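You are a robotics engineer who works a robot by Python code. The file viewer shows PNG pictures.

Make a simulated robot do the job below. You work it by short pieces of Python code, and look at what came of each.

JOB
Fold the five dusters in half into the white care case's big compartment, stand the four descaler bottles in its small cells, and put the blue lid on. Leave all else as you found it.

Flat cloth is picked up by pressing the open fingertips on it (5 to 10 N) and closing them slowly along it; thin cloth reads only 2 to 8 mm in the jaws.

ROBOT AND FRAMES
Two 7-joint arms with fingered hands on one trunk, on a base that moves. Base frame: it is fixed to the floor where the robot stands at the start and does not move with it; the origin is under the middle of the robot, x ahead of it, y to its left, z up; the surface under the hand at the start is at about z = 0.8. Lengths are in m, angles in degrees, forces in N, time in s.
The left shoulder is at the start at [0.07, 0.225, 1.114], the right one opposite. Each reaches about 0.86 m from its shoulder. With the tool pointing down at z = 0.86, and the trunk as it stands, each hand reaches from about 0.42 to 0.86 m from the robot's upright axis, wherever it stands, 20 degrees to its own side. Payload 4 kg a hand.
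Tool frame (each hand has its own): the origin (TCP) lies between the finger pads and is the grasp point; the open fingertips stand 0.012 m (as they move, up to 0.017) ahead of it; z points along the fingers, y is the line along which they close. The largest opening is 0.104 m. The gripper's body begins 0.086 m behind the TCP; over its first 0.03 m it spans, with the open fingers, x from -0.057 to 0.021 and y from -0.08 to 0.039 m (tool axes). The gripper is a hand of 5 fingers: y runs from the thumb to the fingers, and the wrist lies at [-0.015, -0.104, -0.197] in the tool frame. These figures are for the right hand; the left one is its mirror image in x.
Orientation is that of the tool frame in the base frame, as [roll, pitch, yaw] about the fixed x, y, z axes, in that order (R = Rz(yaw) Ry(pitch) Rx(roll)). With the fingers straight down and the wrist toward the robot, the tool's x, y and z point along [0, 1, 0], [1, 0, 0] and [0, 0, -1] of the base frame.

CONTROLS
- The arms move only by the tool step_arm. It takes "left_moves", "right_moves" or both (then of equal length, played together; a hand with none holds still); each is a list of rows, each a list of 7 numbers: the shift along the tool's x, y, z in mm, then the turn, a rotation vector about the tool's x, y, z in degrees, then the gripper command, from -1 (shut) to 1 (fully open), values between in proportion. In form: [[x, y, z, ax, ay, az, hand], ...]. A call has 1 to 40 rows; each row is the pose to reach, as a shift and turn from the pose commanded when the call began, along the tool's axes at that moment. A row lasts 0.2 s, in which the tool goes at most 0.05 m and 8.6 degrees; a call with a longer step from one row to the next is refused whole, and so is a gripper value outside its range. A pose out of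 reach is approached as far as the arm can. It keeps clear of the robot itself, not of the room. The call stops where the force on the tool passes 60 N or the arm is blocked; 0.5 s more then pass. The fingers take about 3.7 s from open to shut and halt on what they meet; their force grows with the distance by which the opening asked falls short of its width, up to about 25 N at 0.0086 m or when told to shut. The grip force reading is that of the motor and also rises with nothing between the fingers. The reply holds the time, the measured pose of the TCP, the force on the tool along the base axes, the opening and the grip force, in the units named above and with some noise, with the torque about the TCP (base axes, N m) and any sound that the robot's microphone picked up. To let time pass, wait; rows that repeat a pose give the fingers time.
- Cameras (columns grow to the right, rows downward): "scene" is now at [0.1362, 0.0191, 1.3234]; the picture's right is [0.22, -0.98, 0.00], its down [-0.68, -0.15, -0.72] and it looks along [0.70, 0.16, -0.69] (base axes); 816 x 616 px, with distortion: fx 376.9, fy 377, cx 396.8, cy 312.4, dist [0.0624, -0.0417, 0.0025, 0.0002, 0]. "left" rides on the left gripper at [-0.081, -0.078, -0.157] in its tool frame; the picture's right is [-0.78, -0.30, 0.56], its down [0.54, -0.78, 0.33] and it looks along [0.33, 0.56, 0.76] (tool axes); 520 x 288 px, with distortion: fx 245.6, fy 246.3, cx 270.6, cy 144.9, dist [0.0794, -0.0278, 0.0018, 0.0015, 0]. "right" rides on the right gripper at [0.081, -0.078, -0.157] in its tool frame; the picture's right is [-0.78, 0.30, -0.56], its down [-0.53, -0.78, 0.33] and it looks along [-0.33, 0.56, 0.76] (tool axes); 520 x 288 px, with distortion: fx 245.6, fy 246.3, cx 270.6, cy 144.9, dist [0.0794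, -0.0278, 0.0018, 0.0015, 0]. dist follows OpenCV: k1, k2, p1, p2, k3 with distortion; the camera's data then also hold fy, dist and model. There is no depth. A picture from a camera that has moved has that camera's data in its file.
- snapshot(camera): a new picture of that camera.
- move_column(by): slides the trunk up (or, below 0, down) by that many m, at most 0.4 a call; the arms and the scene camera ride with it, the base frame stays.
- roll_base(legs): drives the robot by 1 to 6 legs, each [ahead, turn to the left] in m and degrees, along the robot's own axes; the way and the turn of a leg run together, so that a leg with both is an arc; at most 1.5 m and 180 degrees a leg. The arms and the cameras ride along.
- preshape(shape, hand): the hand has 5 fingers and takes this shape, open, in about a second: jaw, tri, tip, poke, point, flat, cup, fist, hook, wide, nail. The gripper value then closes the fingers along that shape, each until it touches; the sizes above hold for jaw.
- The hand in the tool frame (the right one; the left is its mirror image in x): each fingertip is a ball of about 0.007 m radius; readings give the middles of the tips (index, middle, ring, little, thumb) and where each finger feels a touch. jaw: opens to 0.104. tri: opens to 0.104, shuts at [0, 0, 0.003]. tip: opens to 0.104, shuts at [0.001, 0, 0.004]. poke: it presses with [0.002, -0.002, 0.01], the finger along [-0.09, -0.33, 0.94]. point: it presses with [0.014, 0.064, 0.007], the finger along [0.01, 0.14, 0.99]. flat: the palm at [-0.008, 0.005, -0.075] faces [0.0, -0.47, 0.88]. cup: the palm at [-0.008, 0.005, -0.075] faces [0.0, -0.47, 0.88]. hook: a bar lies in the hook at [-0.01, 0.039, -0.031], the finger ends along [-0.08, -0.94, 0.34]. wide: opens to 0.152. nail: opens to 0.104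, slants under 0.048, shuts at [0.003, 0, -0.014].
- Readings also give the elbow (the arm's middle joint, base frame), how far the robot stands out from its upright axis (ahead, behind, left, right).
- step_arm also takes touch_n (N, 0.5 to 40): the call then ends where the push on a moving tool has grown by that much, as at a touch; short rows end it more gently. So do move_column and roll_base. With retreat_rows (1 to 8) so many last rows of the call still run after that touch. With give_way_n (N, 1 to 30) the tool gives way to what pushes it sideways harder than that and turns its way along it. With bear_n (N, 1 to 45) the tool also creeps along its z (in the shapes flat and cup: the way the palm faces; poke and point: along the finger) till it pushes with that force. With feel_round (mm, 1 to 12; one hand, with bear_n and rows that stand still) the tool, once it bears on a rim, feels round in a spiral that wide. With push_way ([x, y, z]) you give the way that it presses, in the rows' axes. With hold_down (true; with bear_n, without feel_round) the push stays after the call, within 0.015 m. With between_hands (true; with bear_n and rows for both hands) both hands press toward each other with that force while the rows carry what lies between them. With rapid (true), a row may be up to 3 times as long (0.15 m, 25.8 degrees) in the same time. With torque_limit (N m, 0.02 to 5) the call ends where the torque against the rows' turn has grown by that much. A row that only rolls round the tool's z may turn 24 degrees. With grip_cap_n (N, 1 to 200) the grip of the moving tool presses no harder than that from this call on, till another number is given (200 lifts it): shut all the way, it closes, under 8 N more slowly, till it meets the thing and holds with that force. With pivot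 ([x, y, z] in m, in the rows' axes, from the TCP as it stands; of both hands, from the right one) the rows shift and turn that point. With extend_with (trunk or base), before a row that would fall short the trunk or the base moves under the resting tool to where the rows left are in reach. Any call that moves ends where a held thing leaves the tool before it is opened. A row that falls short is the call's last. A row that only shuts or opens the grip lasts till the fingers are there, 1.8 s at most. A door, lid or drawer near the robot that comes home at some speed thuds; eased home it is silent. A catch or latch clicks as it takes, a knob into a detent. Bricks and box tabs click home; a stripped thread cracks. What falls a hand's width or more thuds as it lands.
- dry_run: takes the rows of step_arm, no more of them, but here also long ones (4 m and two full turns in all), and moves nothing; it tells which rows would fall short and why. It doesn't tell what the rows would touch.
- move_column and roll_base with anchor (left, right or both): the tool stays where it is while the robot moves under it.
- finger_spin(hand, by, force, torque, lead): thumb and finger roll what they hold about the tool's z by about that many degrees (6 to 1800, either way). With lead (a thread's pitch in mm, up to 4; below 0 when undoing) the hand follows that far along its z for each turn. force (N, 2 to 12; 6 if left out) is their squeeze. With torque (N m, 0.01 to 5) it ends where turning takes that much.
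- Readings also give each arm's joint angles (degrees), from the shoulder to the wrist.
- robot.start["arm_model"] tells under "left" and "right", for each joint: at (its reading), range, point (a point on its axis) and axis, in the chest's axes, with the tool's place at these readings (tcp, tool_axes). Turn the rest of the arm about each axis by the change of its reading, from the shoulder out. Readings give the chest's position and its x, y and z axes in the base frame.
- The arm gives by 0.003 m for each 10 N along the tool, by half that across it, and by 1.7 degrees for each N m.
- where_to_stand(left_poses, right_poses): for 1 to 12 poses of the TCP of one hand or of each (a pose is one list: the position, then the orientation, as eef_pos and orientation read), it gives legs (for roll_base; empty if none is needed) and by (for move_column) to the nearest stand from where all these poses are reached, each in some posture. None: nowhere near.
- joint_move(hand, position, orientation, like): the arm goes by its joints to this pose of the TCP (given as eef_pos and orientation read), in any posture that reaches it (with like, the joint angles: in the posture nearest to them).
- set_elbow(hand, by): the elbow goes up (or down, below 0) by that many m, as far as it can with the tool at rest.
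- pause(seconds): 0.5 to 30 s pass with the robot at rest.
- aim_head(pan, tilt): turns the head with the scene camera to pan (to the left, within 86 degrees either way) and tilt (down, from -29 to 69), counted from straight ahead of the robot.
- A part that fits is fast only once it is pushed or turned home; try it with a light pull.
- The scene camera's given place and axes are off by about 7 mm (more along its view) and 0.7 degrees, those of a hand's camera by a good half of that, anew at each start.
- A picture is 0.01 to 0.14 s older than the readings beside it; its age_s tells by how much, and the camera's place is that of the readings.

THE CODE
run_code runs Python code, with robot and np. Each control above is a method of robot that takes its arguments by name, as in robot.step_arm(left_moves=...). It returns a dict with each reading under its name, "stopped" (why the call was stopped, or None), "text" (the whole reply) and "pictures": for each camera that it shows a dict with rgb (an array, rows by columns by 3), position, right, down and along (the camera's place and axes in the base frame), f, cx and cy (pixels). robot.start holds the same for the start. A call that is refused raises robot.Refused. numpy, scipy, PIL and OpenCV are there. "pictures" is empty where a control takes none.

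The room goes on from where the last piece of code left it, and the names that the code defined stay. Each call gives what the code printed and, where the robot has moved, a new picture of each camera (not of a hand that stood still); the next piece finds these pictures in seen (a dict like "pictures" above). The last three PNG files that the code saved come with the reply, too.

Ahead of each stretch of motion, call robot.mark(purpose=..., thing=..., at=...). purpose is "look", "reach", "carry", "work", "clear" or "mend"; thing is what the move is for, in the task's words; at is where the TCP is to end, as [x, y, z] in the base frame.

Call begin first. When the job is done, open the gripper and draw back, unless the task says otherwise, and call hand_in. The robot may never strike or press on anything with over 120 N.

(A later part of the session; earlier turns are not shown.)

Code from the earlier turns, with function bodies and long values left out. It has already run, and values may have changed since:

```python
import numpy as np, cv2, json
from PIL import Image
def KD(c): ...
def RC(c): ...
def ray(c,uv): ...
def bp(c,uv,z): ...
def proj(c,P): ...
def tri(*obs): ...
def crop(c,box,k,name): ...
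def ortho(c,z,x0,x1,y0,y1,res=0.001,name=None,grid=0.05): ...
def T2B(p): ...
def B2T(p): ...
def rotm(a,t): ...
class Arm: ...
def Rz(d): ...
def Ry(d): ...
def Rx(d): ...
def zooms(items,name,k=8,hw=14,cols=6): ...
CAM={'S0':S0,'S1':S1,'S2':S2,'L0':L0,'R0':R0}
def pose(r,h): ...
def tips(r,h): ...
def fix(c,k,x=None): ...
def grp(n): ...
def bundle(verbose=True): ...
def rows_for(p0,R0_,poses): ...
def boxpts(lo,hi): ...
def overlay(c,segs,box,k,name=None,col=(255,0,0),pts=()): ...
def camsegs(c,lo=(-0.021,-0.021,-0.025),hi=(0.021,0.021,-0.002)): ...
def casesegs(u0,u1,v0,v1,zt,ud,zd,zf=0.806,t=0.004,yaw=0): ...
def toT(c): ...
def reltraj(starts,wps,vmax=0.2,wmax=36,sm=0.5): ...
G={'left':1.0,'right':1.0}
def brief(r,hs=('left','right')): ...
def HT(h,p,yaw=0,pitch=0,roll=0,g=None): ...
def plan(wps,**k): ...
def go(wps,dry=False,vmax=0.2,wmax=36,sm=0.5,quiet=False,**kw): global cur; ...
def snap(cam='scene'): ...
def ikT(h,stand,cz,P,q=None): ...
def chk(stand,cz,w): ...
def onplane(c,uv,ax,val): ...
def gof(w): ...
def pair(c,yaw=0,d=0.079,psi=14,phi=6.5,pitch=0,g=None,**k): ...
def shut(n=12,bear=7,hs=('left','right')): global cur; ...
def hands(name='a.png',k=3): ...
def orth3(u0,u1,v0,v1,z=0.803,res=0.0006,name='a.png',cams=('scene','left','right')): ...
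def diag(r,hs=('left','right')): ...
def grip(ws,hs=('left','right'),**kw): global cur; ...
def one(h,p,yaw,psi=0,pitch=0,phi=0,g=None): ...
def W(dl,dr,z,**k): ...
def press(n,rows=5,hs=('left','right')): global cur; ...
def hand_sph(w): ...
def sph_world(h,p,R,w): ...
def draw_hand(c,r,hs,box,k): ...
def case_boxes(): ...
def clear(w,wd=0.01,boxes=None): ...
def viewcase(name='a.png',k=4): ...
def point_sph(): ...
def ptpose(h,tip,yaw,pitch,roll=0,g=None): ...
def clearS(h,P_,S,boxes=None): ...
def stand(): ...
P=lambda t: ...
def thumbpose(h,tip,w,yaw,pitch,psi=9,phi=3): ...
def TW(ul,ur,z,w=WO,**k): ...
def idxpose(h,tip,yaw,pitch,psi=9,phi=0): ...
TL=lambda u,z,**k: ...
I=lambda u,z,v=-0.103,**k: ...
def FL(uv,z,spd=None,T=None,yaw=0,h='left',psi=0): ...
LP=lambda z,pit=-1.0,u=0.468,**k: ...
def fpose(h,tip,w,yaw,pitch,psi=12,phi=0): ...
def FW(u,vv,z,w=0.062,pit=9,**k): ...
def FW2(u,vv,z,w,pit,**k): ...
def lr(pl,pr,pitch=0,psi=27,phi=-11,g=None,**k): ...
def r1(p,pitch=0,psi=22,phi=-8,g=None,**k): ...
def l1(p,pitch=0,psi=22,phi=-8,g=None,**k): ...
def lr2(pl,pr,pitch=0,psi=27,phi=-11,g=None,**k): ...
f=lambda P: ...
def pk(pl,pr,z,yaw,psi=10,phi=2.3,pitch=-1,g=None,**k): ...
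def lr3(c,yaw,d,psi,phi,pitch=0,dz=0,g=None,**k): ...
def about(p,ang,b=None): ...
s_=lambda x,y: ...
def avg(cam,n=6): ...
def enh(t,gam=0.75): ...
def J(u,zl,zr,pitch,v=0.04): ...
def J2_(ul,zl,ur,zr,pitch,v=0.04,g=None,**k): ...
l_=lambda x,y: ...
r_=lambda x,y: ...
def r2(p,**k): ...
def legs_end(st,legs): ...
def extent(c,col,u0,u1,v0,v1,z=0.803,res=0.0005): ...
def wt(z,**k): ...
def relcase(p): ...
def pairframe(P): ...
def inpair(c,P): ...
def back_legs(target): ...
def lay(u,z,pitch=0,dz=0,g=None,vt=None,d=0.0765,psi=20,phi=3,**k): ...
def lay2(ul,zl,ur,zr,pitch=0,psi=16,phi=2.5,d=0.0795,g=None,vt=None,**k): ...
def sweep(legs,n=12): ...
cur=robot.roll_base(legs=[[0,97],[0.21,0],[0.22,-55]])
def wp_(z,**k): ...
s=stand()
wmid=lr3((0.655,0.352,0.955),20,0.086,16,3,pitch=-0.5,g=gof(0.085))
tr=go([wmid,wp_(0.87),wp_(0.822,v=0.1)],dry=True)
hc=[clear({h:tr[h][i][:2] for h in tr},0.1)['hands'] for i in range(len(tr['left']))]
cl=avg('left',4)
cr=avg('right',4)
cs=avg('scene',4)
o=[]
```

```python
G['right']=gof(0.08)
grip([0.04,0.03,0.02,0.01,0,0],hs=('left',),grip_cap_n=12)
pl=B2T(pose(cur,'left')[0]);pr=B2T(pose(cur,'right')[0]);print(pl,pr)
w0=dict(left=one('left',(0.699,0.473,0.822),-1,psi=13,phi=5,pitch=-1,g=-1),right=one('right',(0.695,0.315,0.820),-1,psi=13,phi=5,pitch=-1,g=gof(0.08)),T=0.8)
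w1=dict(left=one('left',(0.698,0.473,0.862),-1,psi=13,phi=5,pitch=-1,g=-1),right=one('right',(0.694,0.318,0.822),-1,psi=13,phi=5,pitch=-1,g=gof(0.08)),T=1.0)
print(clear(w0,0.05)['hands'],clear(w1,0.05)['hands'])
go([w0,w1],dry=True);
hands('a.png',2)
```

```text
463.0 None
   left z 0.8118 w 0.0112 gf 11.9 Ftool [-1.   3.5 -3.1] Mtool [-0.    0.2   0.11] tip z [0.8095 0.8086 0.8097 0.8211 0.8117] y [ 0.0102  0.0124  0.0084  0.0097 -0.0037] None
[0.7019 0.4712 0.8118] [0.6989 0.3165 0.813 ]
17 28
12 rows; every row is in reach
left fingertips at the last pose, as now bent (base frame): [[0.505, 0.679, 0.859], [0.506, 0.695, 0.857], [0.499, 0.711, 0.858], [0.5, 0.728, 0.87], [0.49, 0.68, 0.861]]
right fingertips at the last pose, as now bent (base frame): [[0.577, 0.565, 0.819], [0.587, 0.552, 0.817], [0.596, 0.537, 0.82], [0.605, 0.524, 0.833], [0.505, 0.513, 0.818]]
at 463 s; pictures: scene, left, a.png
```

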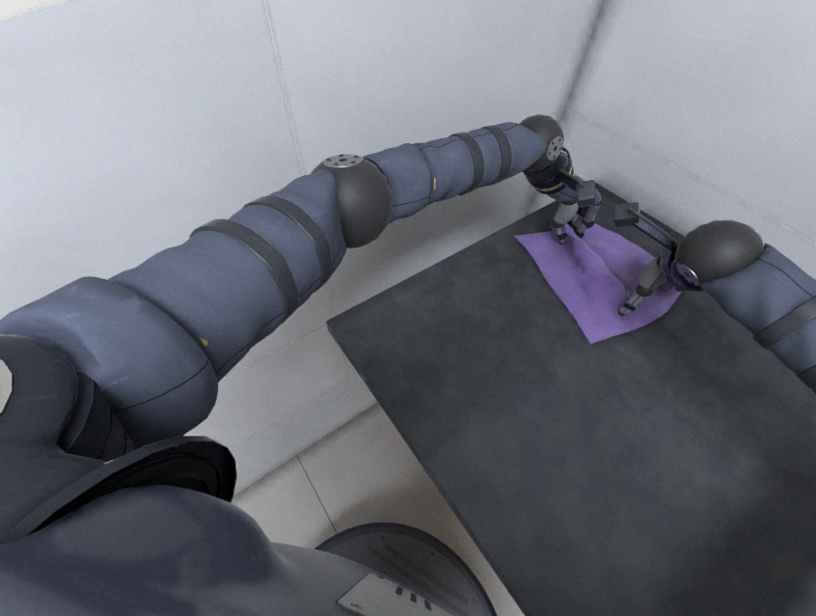

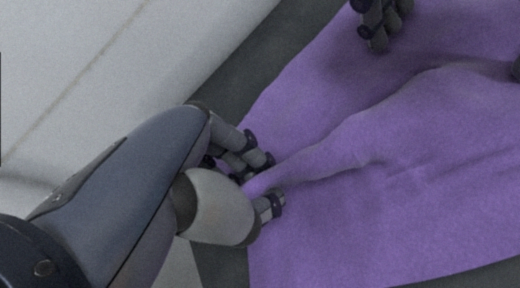

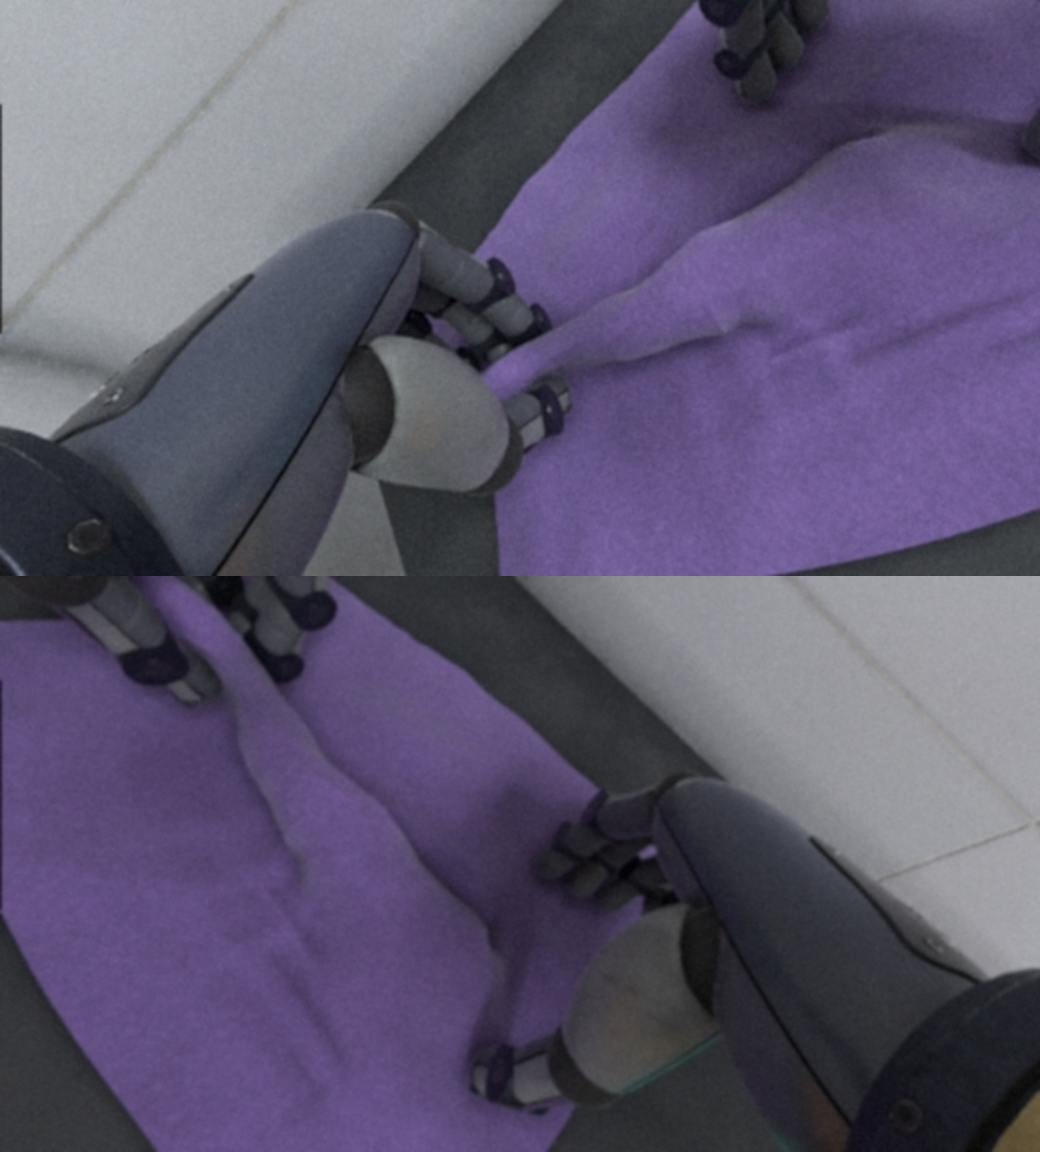

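```python
def wr_(z,**k): return dict(right=one('right',(0.698,0.318,z),-1,psi=13,phi=5,pitch=-1,g=gof(0.08)),**k)
go([wr_(0.812,T=.3),wr_(0.812,T=1.0)],sm=.2,bear_n=7,quiet=True);diag(cur)
grip([0.074,0.068,0.062,0.056],hs=('right',),grip_cap_n=200);diag(cur,('left',))
hands('a.png',2)
Image.fromarray(enh(overlay(avg('scene',4),[],(490,190,710,350),6))).save('b.png')
```

```text
left z 0.8120 w 0.0092 gf 11.6 Ftool [-0.2  3.  -1.7] Mtool [0.09 0.04 0.09] tip z [0.8089 0.8093 0.8092 0.8211 0.8115] y [ 0.01    0.0117  0.0069  0.0087 -0.0054] None
   right z 0.8122 w 0.0792 gf 0.1 Ftool [-2.4  0.2 -7.5] Mtool [-0.25  0.12 -0.28] tip z [0.8095 0.8081 0.8104 0.8246 0.8075] y [ 0.0468  0.0465  0.0468  0.0495 -0.0493] None
467.7 None
   right z 0.8123 w 0.0604 gf 15.3 Ftool [-1.2 -0.6 -7.5] Mtool [-0.02  0.19 -0.23] tip z [0.8094 0.8089 0.8105 0.8221 0.8089] y [ 0.0341  0.0365  0.0335  0.0351 -0.042 ] None
   left z 0.8121 w 0.0084 gf 12.4 Ftool [-0.7  1.4 -1.4] Mtool [ 0.12 -0.14  0.02] tip z [0.8103 0.8086 0.8093 0.8212 0.8107] y [ 0.0105  0.0115  0.0069  0.0087 -0.005 ] None
at 468 s; pictures: scene, right, a.png, b.png
```

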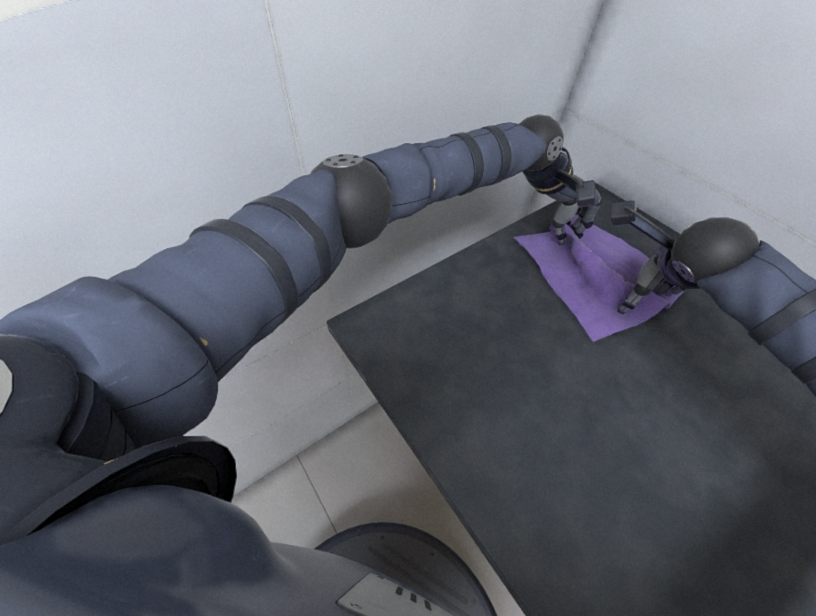

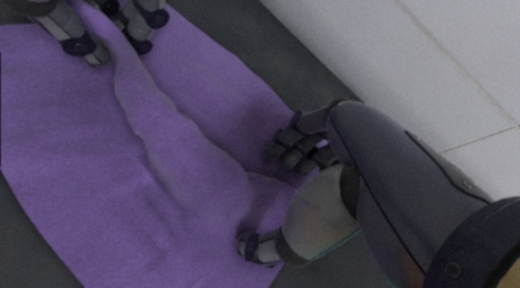

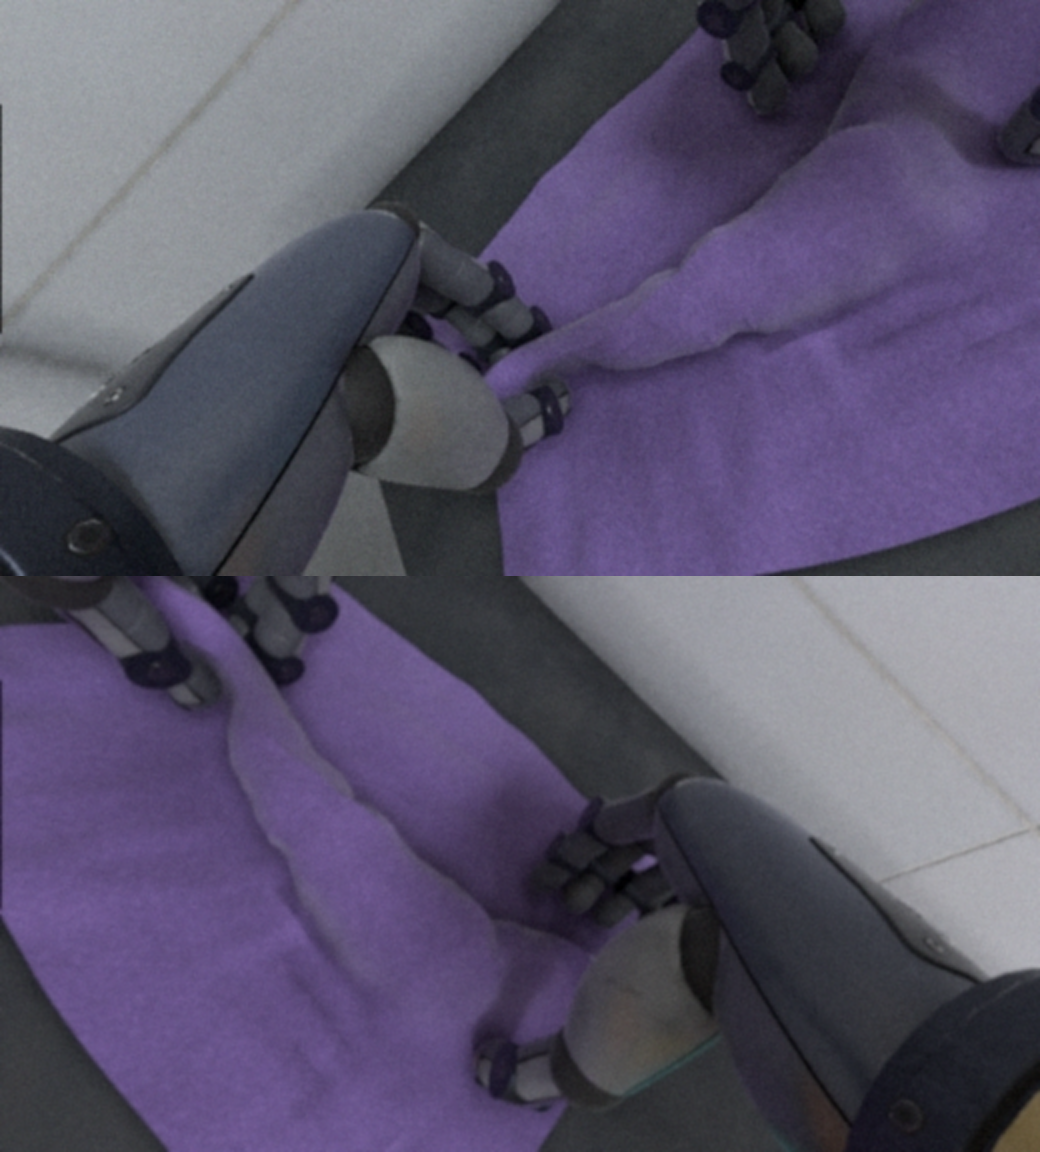

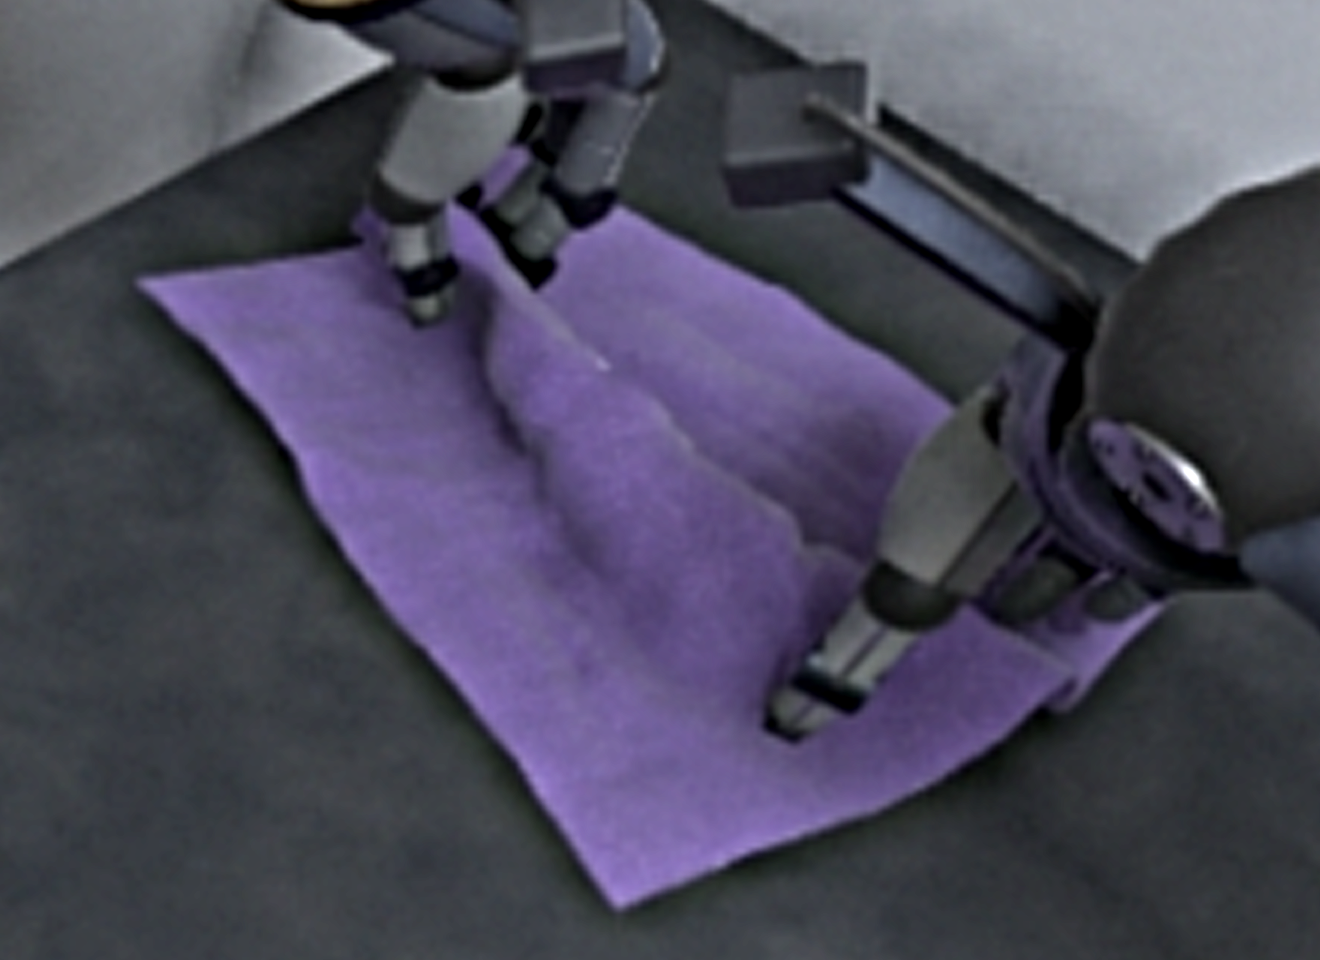

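```python
grip([0.05,0.044,0.038],hs=('right',),grip_cap_n=200);diag(cur,('left',))
hands('a.png',2)
cl=avg('left',4);cr=avg('right',4);cs=avg('scene',4)
o=[]
for c in(cs,cl,cr):
    ortho(c,0.803,0.55,0.85,0.24,0.55,0.0006,'c.png');o.append(np.array(Image.open('c.png')))
Image.fromarray(np.hstack(o)).save('c.png')
Image.fromarray(enh(overlay(cs,[],(490,190,710,350),6))).save('b.png')
```

```text
470.1 None
   right z 0.8120 w 0.0292 gf 3.5 Ftool [-0.7  3.2 -5.5] Mtool [-0.39  0.29 -0.35] tip z [0.8105 0.8085 0.8096 0.8213 0.8118] y [ 0.0181  0.0258  0.0201  0.0223 -0.0099] None
   left z 0.8120 w 0.0084 gf 11.6 Ftool [-0.2  1.5 -1.1] Mtool [ 0.1 -0.2  0.1] tip z [0.8102 0.8085 0.8092 0.8211 0.8106] y [ 0.0105  0.0115  0.0069  0.0087 -0.005 ] None
at 470 s; pictures: scene, right, a.png, c.png, b.png
```

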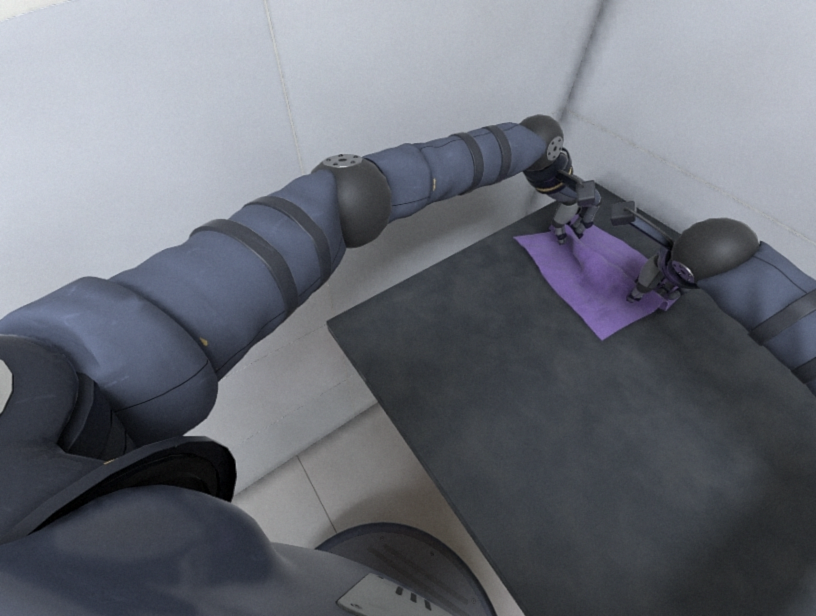

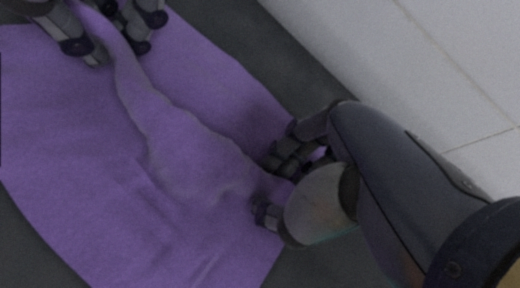

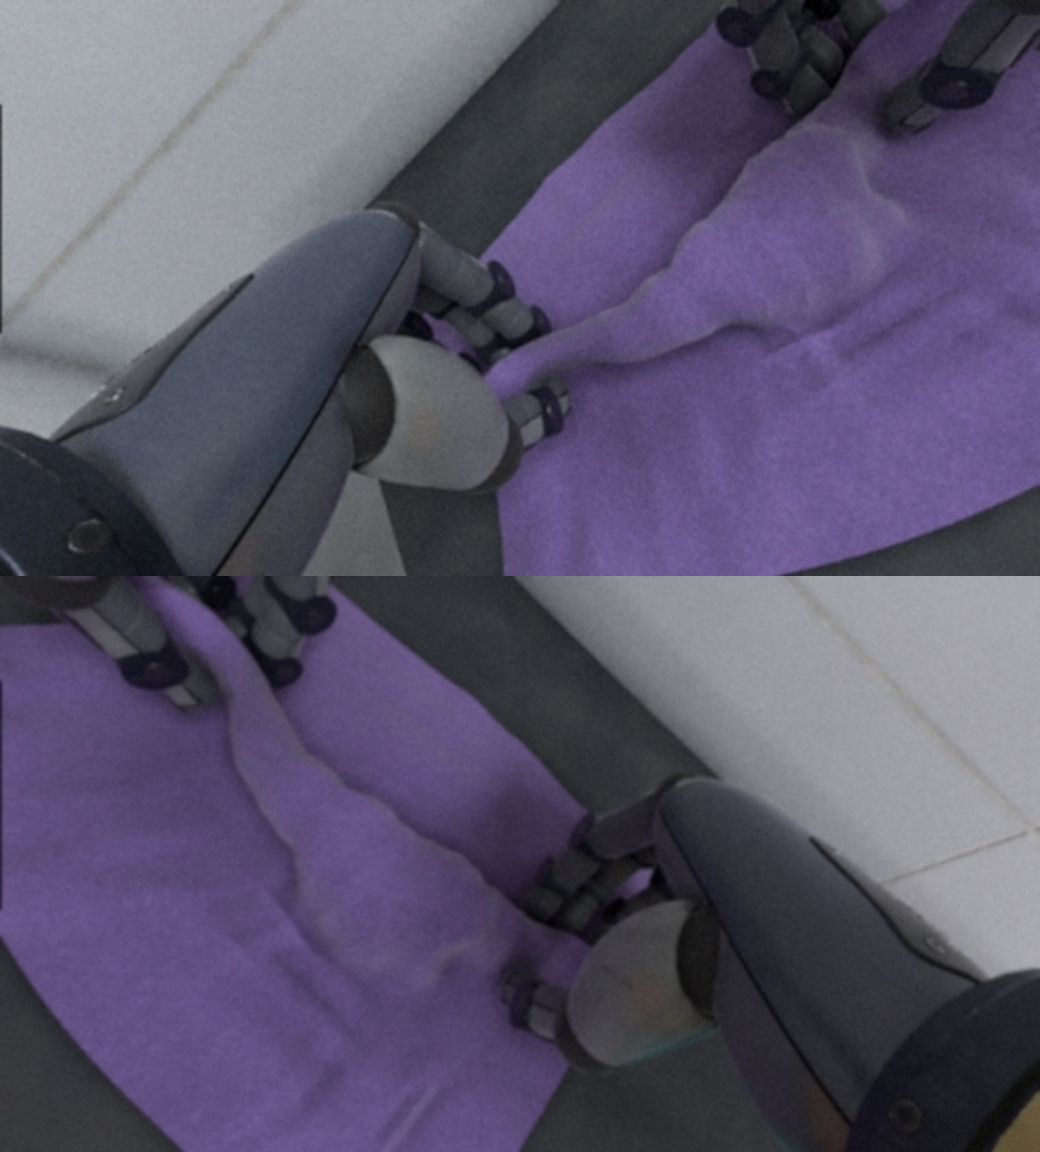

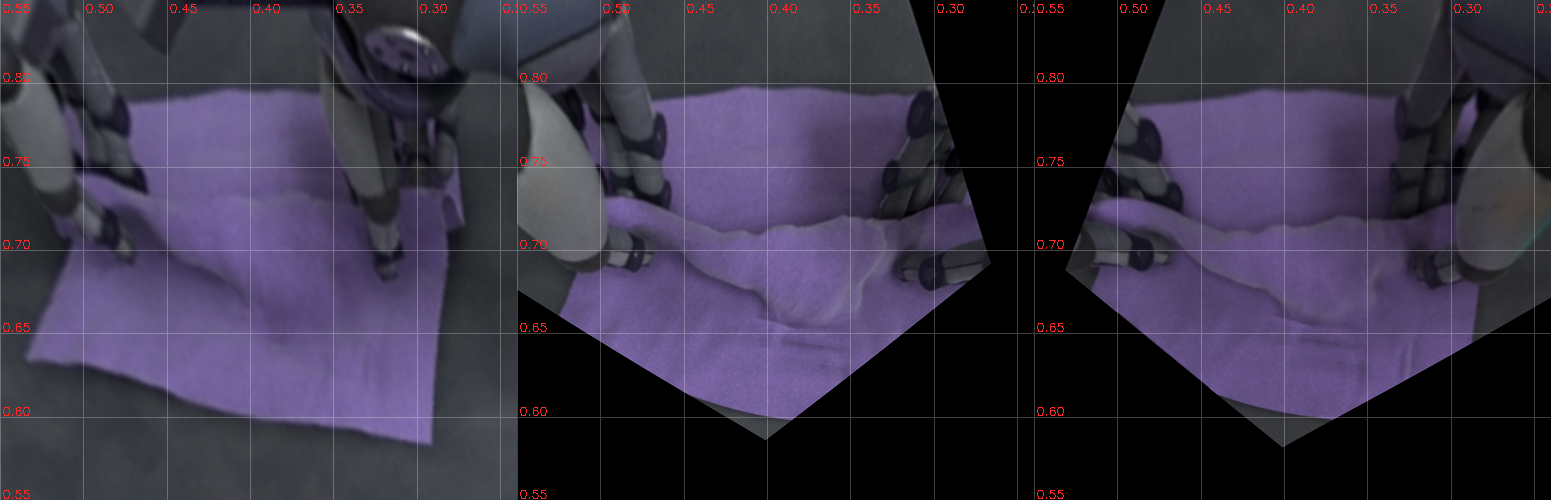

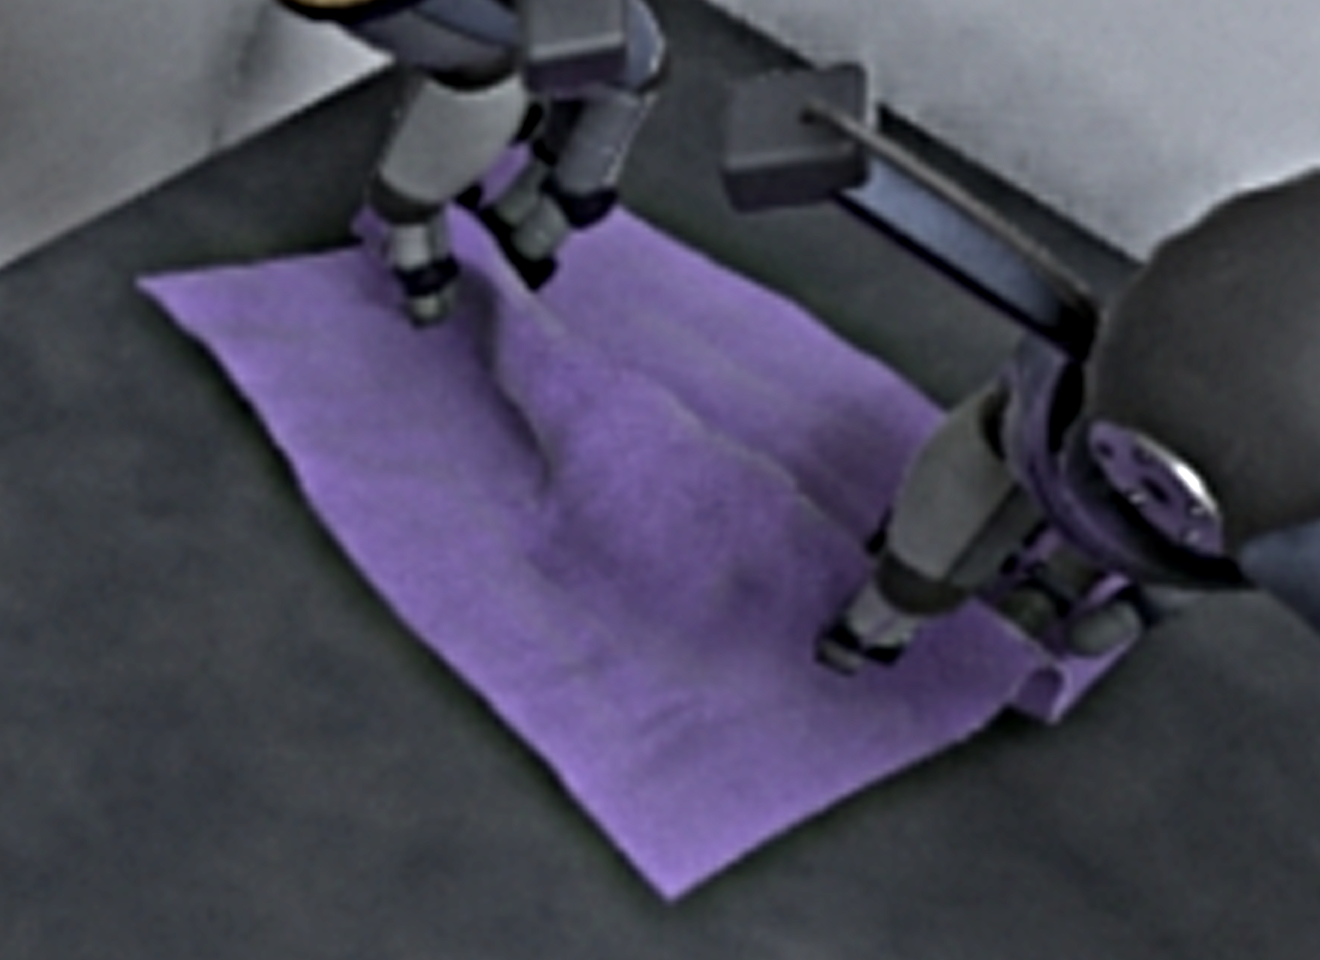

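```python
robot.mark(purpose='mend',thing='purple duster',at=list(T2B([0.705,0.32,0.812])))
print(B2T(pose(cur,'right')[0]),np.round(B2T(tips(cur,'right')),4))
def wr2(u,z,w_,pitch=-4.5,**k): return dict(right=one('right',(u,0.319,z),-1,psi=13,phi=5,pitch=pitch,g=gof(w_)),**k)
print(clear(dict(wr2(0.688,0.82,0.055),left=pose(cur,'left')),0.05)['hands'])
go([wr2(0.698,0.8265,0.036,pitch=-2.5,T=0.6),wr2(0.689,0.8265,0.056,T=0.9)],dry=True);
```

```text
[0.7004 0.3191 0.812 ] [[0.7169 0.3289 0.8105]
 [0.7279 0.3141 0.8085]
 [0.7257 0.2964 0.8096]
 [0.7309 0.2807 0.8213]
 [0.6904 0.3184 0.8118]]
15
10 rows; every row is in reach
right fingertips at the last pose, as now bent (base frame): [[0.55, 0.55, 0.821], [0.564, 0.539, 0.819], [0.566, 0.52, 0.821], [0.576, 0.507, 0.832], [0.523, 0.526, 0.819]]
at 470 s; pictures: scene
```

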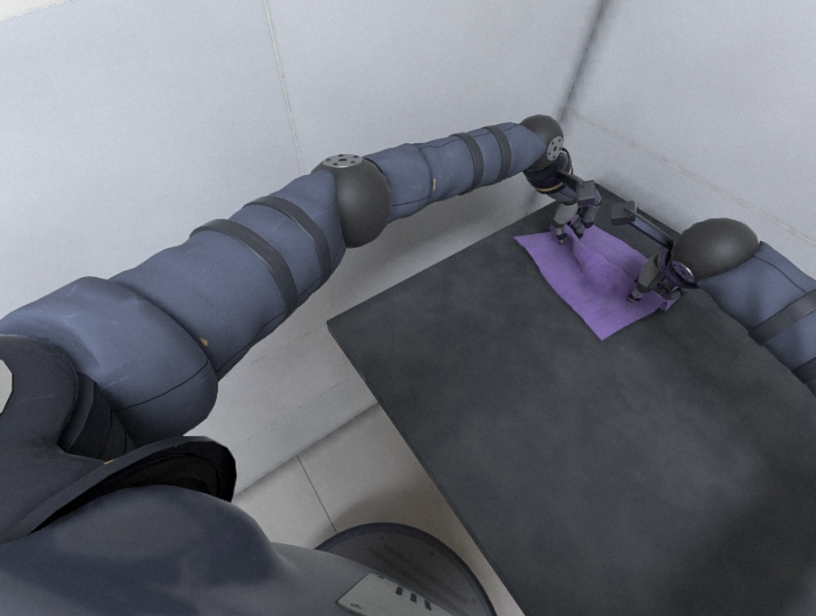

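```python
go([wr2(0.698,0.8255,0.036,pitch=-2.5,T=0.6),wr2(0.69,0.8255,0.056,T=0.9)]);print(np.round(B2T(tips(cur,'right')),4))
go([wr2(0.69,0.812,0.056,T=.5),wr2(0.69,0.812,0.056,T=0.8)],sm=.2,bear_n=5,quiet=True);diag(cur);print(np.round(B2T(tips(cur,'right')),4))
hands('a.png',2)
Image.fromarray(enh(overlay(avg('scene',4),[],(490,190,710,350),6))).save('b.png')
```

```text
t 472.8 stopped None base [0.054 0.116] 26.1 chest 1.1147
  right [0.688  0.3186 0.8213] rpy(T) [ 3.8 -3.9 12.4] F [ 0.9 -1.  -1.4] w 0.0544 gf 0.1 q [68.4, 25.8, -76.9, 86.0, 32.1, -76.4, 76.8] elb [ 0.53 -0.04  1.01]
   right joints allow a turn about the tool's z of: [90.0, -130.0]
[[0.7214 0.3321 0.8204]
 [0.725  0.3158 0.8186]
 [0.7285 0.2992 0.8217]
 [0.7337 0.2835 0.8328]
 [0.6524 0.31   0.817 ]]
   left z 0.8121 w 0.0084 gf 12.4 Ftool [-0.2  1.5 -0.2] Mtool [0.11 0.02 0.03] tip z [0.8103 0.8086 0.8093 0.8212 0.8107] y [ 0.0105  0.0115  0.0069  0.0087 -0.005 ] None
   right z 0.8146 w 0.056 gf 0.0 Ftool [-3.5 -0.4 -5.1] Mtool [ 0.18  0.45 -0.37] tip z [0.8138 0.8119 0.8148 0.8258 0.8089] y [ 0.0354  0.0353  0.0353  0.0378 -0.0366] None
[[0.7235 0.3319 0.8138]
 [0.7269 0.3157 0.8119]
 [0.7303 0.2989 0.8148]
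 [0.7354 0.2831 0.8258]
 [0.6544 0.3114 0.8089]]
at 475 s; pictures: scene, right, a.png, b.png
```

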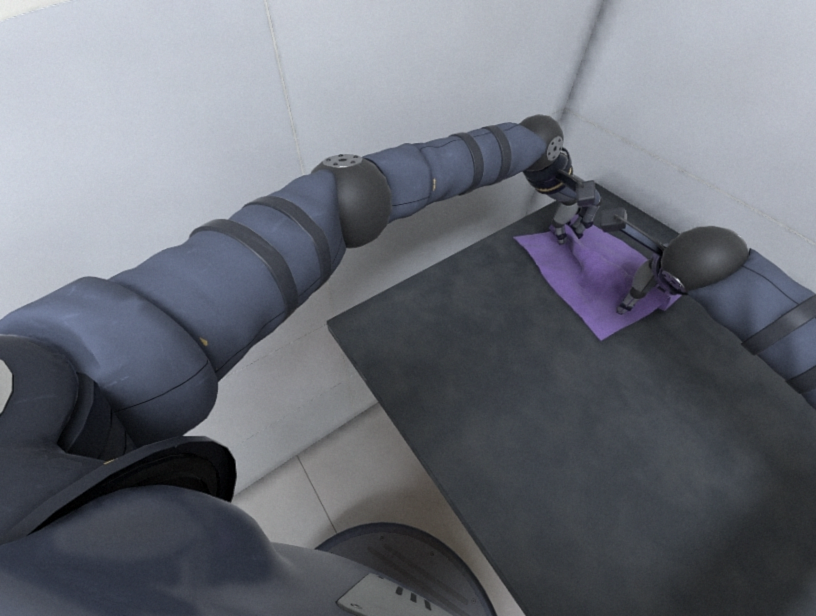

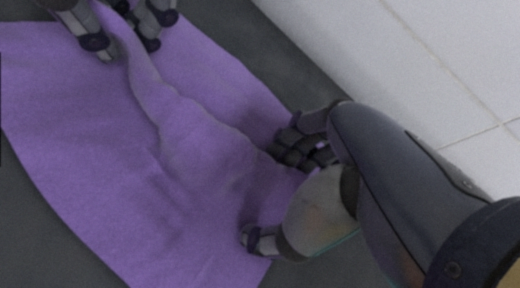

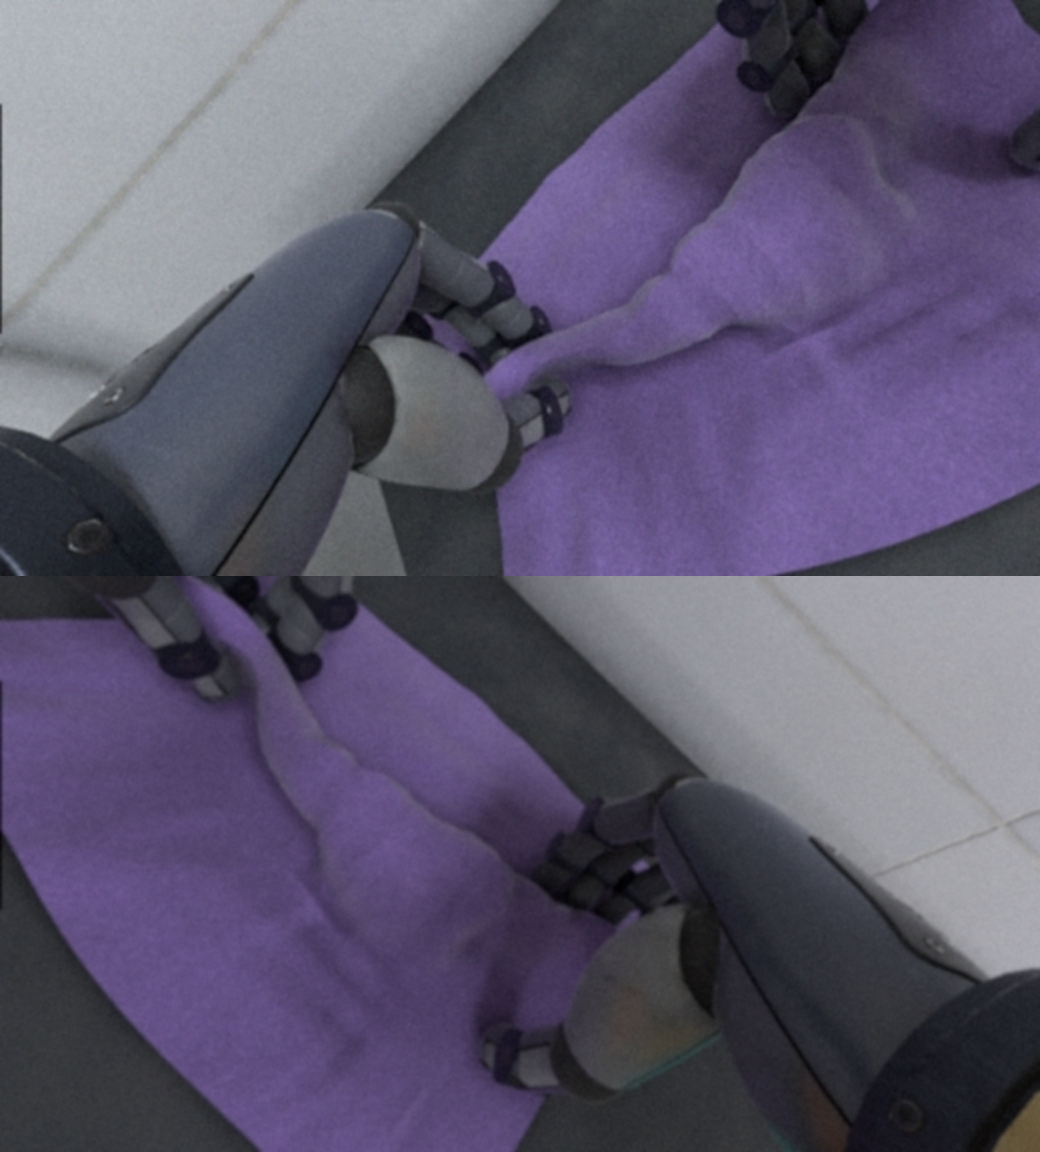

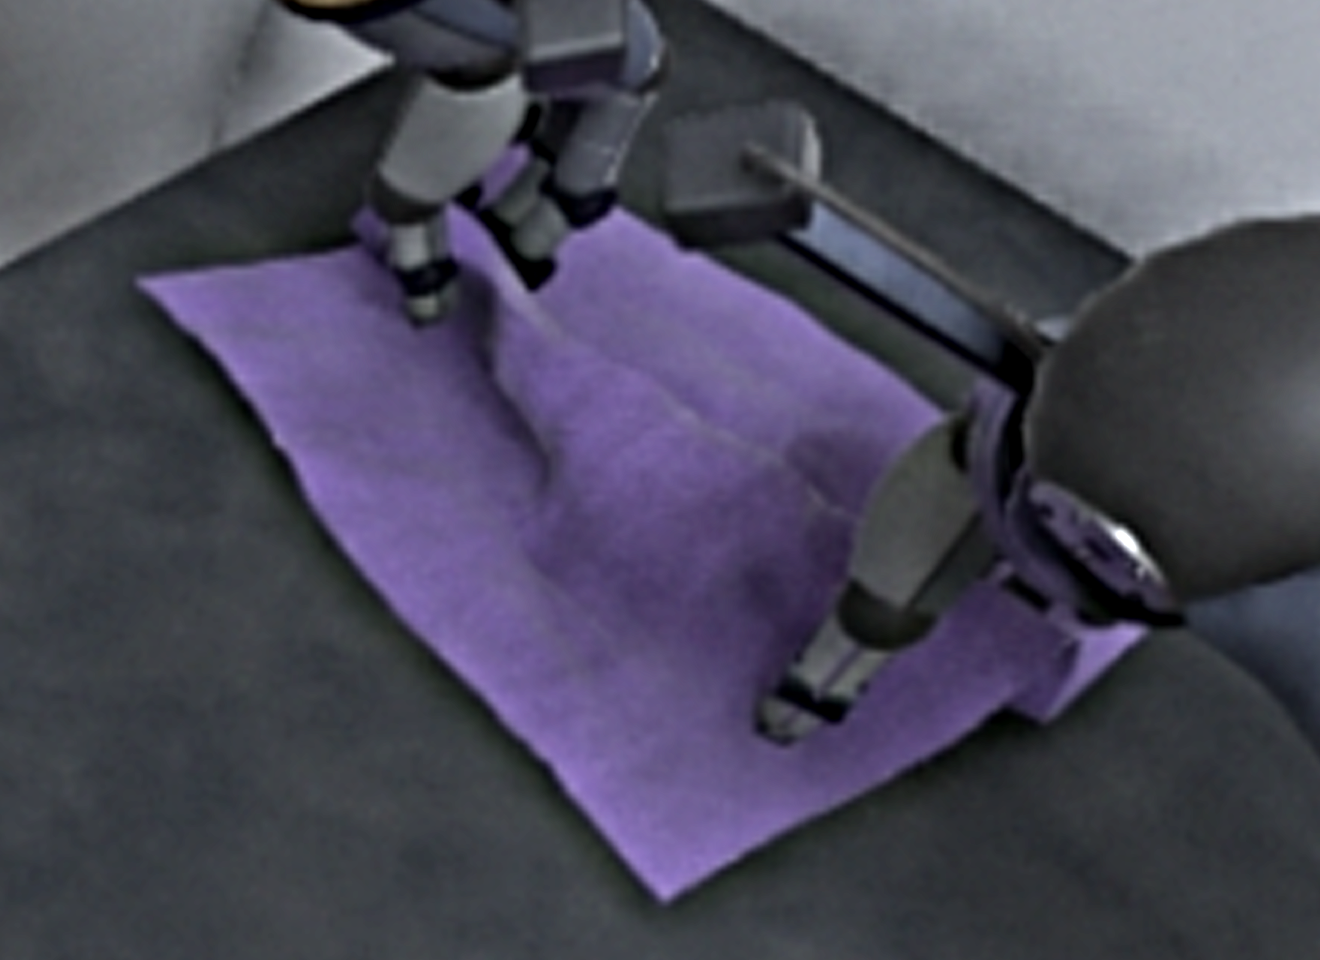

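```python
n=10
rows=[[0,17*f,3.5*f,0,0,0,float(gof(0.056-0.034*f))] for f in np.linspace(1/n,1,n)]
cur=robot.step_arm(right_moves=rows,grip_cap_n=200);G['right']=gof(0.022);print(cur['stopped']);diag(cur);print(np.round(B2T(tips(cur,'right')),4))
hands('a.png',2)
cl=avg('left',4);cr=avg('right',4);cs=avg('scene',4)
o=[]
for c in(cs,cl,cr):
    ortho(c,0.803,0.55,0.85,0.24,0.55,0.0006,'c.png');o.append(np.array(Image.open('c.png')))
Image.fromarray(np.hstack(o)).save('c.png')
Image.fromarray(enh(overlay(cs,[],(490,190,710,350),6))).save('b.png')
```

```text
None
   left z 0.8125 w 0.0072 gf 12.1 Ftool [-0.5  1.7 -1.3] Mtool [ 0.12 -0.07  0.06] tip z [0.8096 0.8087 0.8095 0.8216 0.8111] y [ 0.0085  0.0115  0.005   0.0087 -0.005 ] None
   right z 0.8133 w 0.0296 gf 24.8 Ftool [-2.2 -5.7 -8.1] Mtool [-0.25  0.46 -0.21] tip z [0.812  0.8094 0.8129 0.8227 0.8091] y [ 0.0155  0.0188  0.0172  0.0183 -0.0238] None
[[0.719  0.3331 0.812 ]
 [0.7259 0.3171 0.8094]
 [0.7276 0.3005 0.8129]
 [0.7311 0.2859 0.8227]
 [0.6819 0.3192 0.8091]]
at 478 s; pictures: scene, right, a.png, c.png, b.png
```

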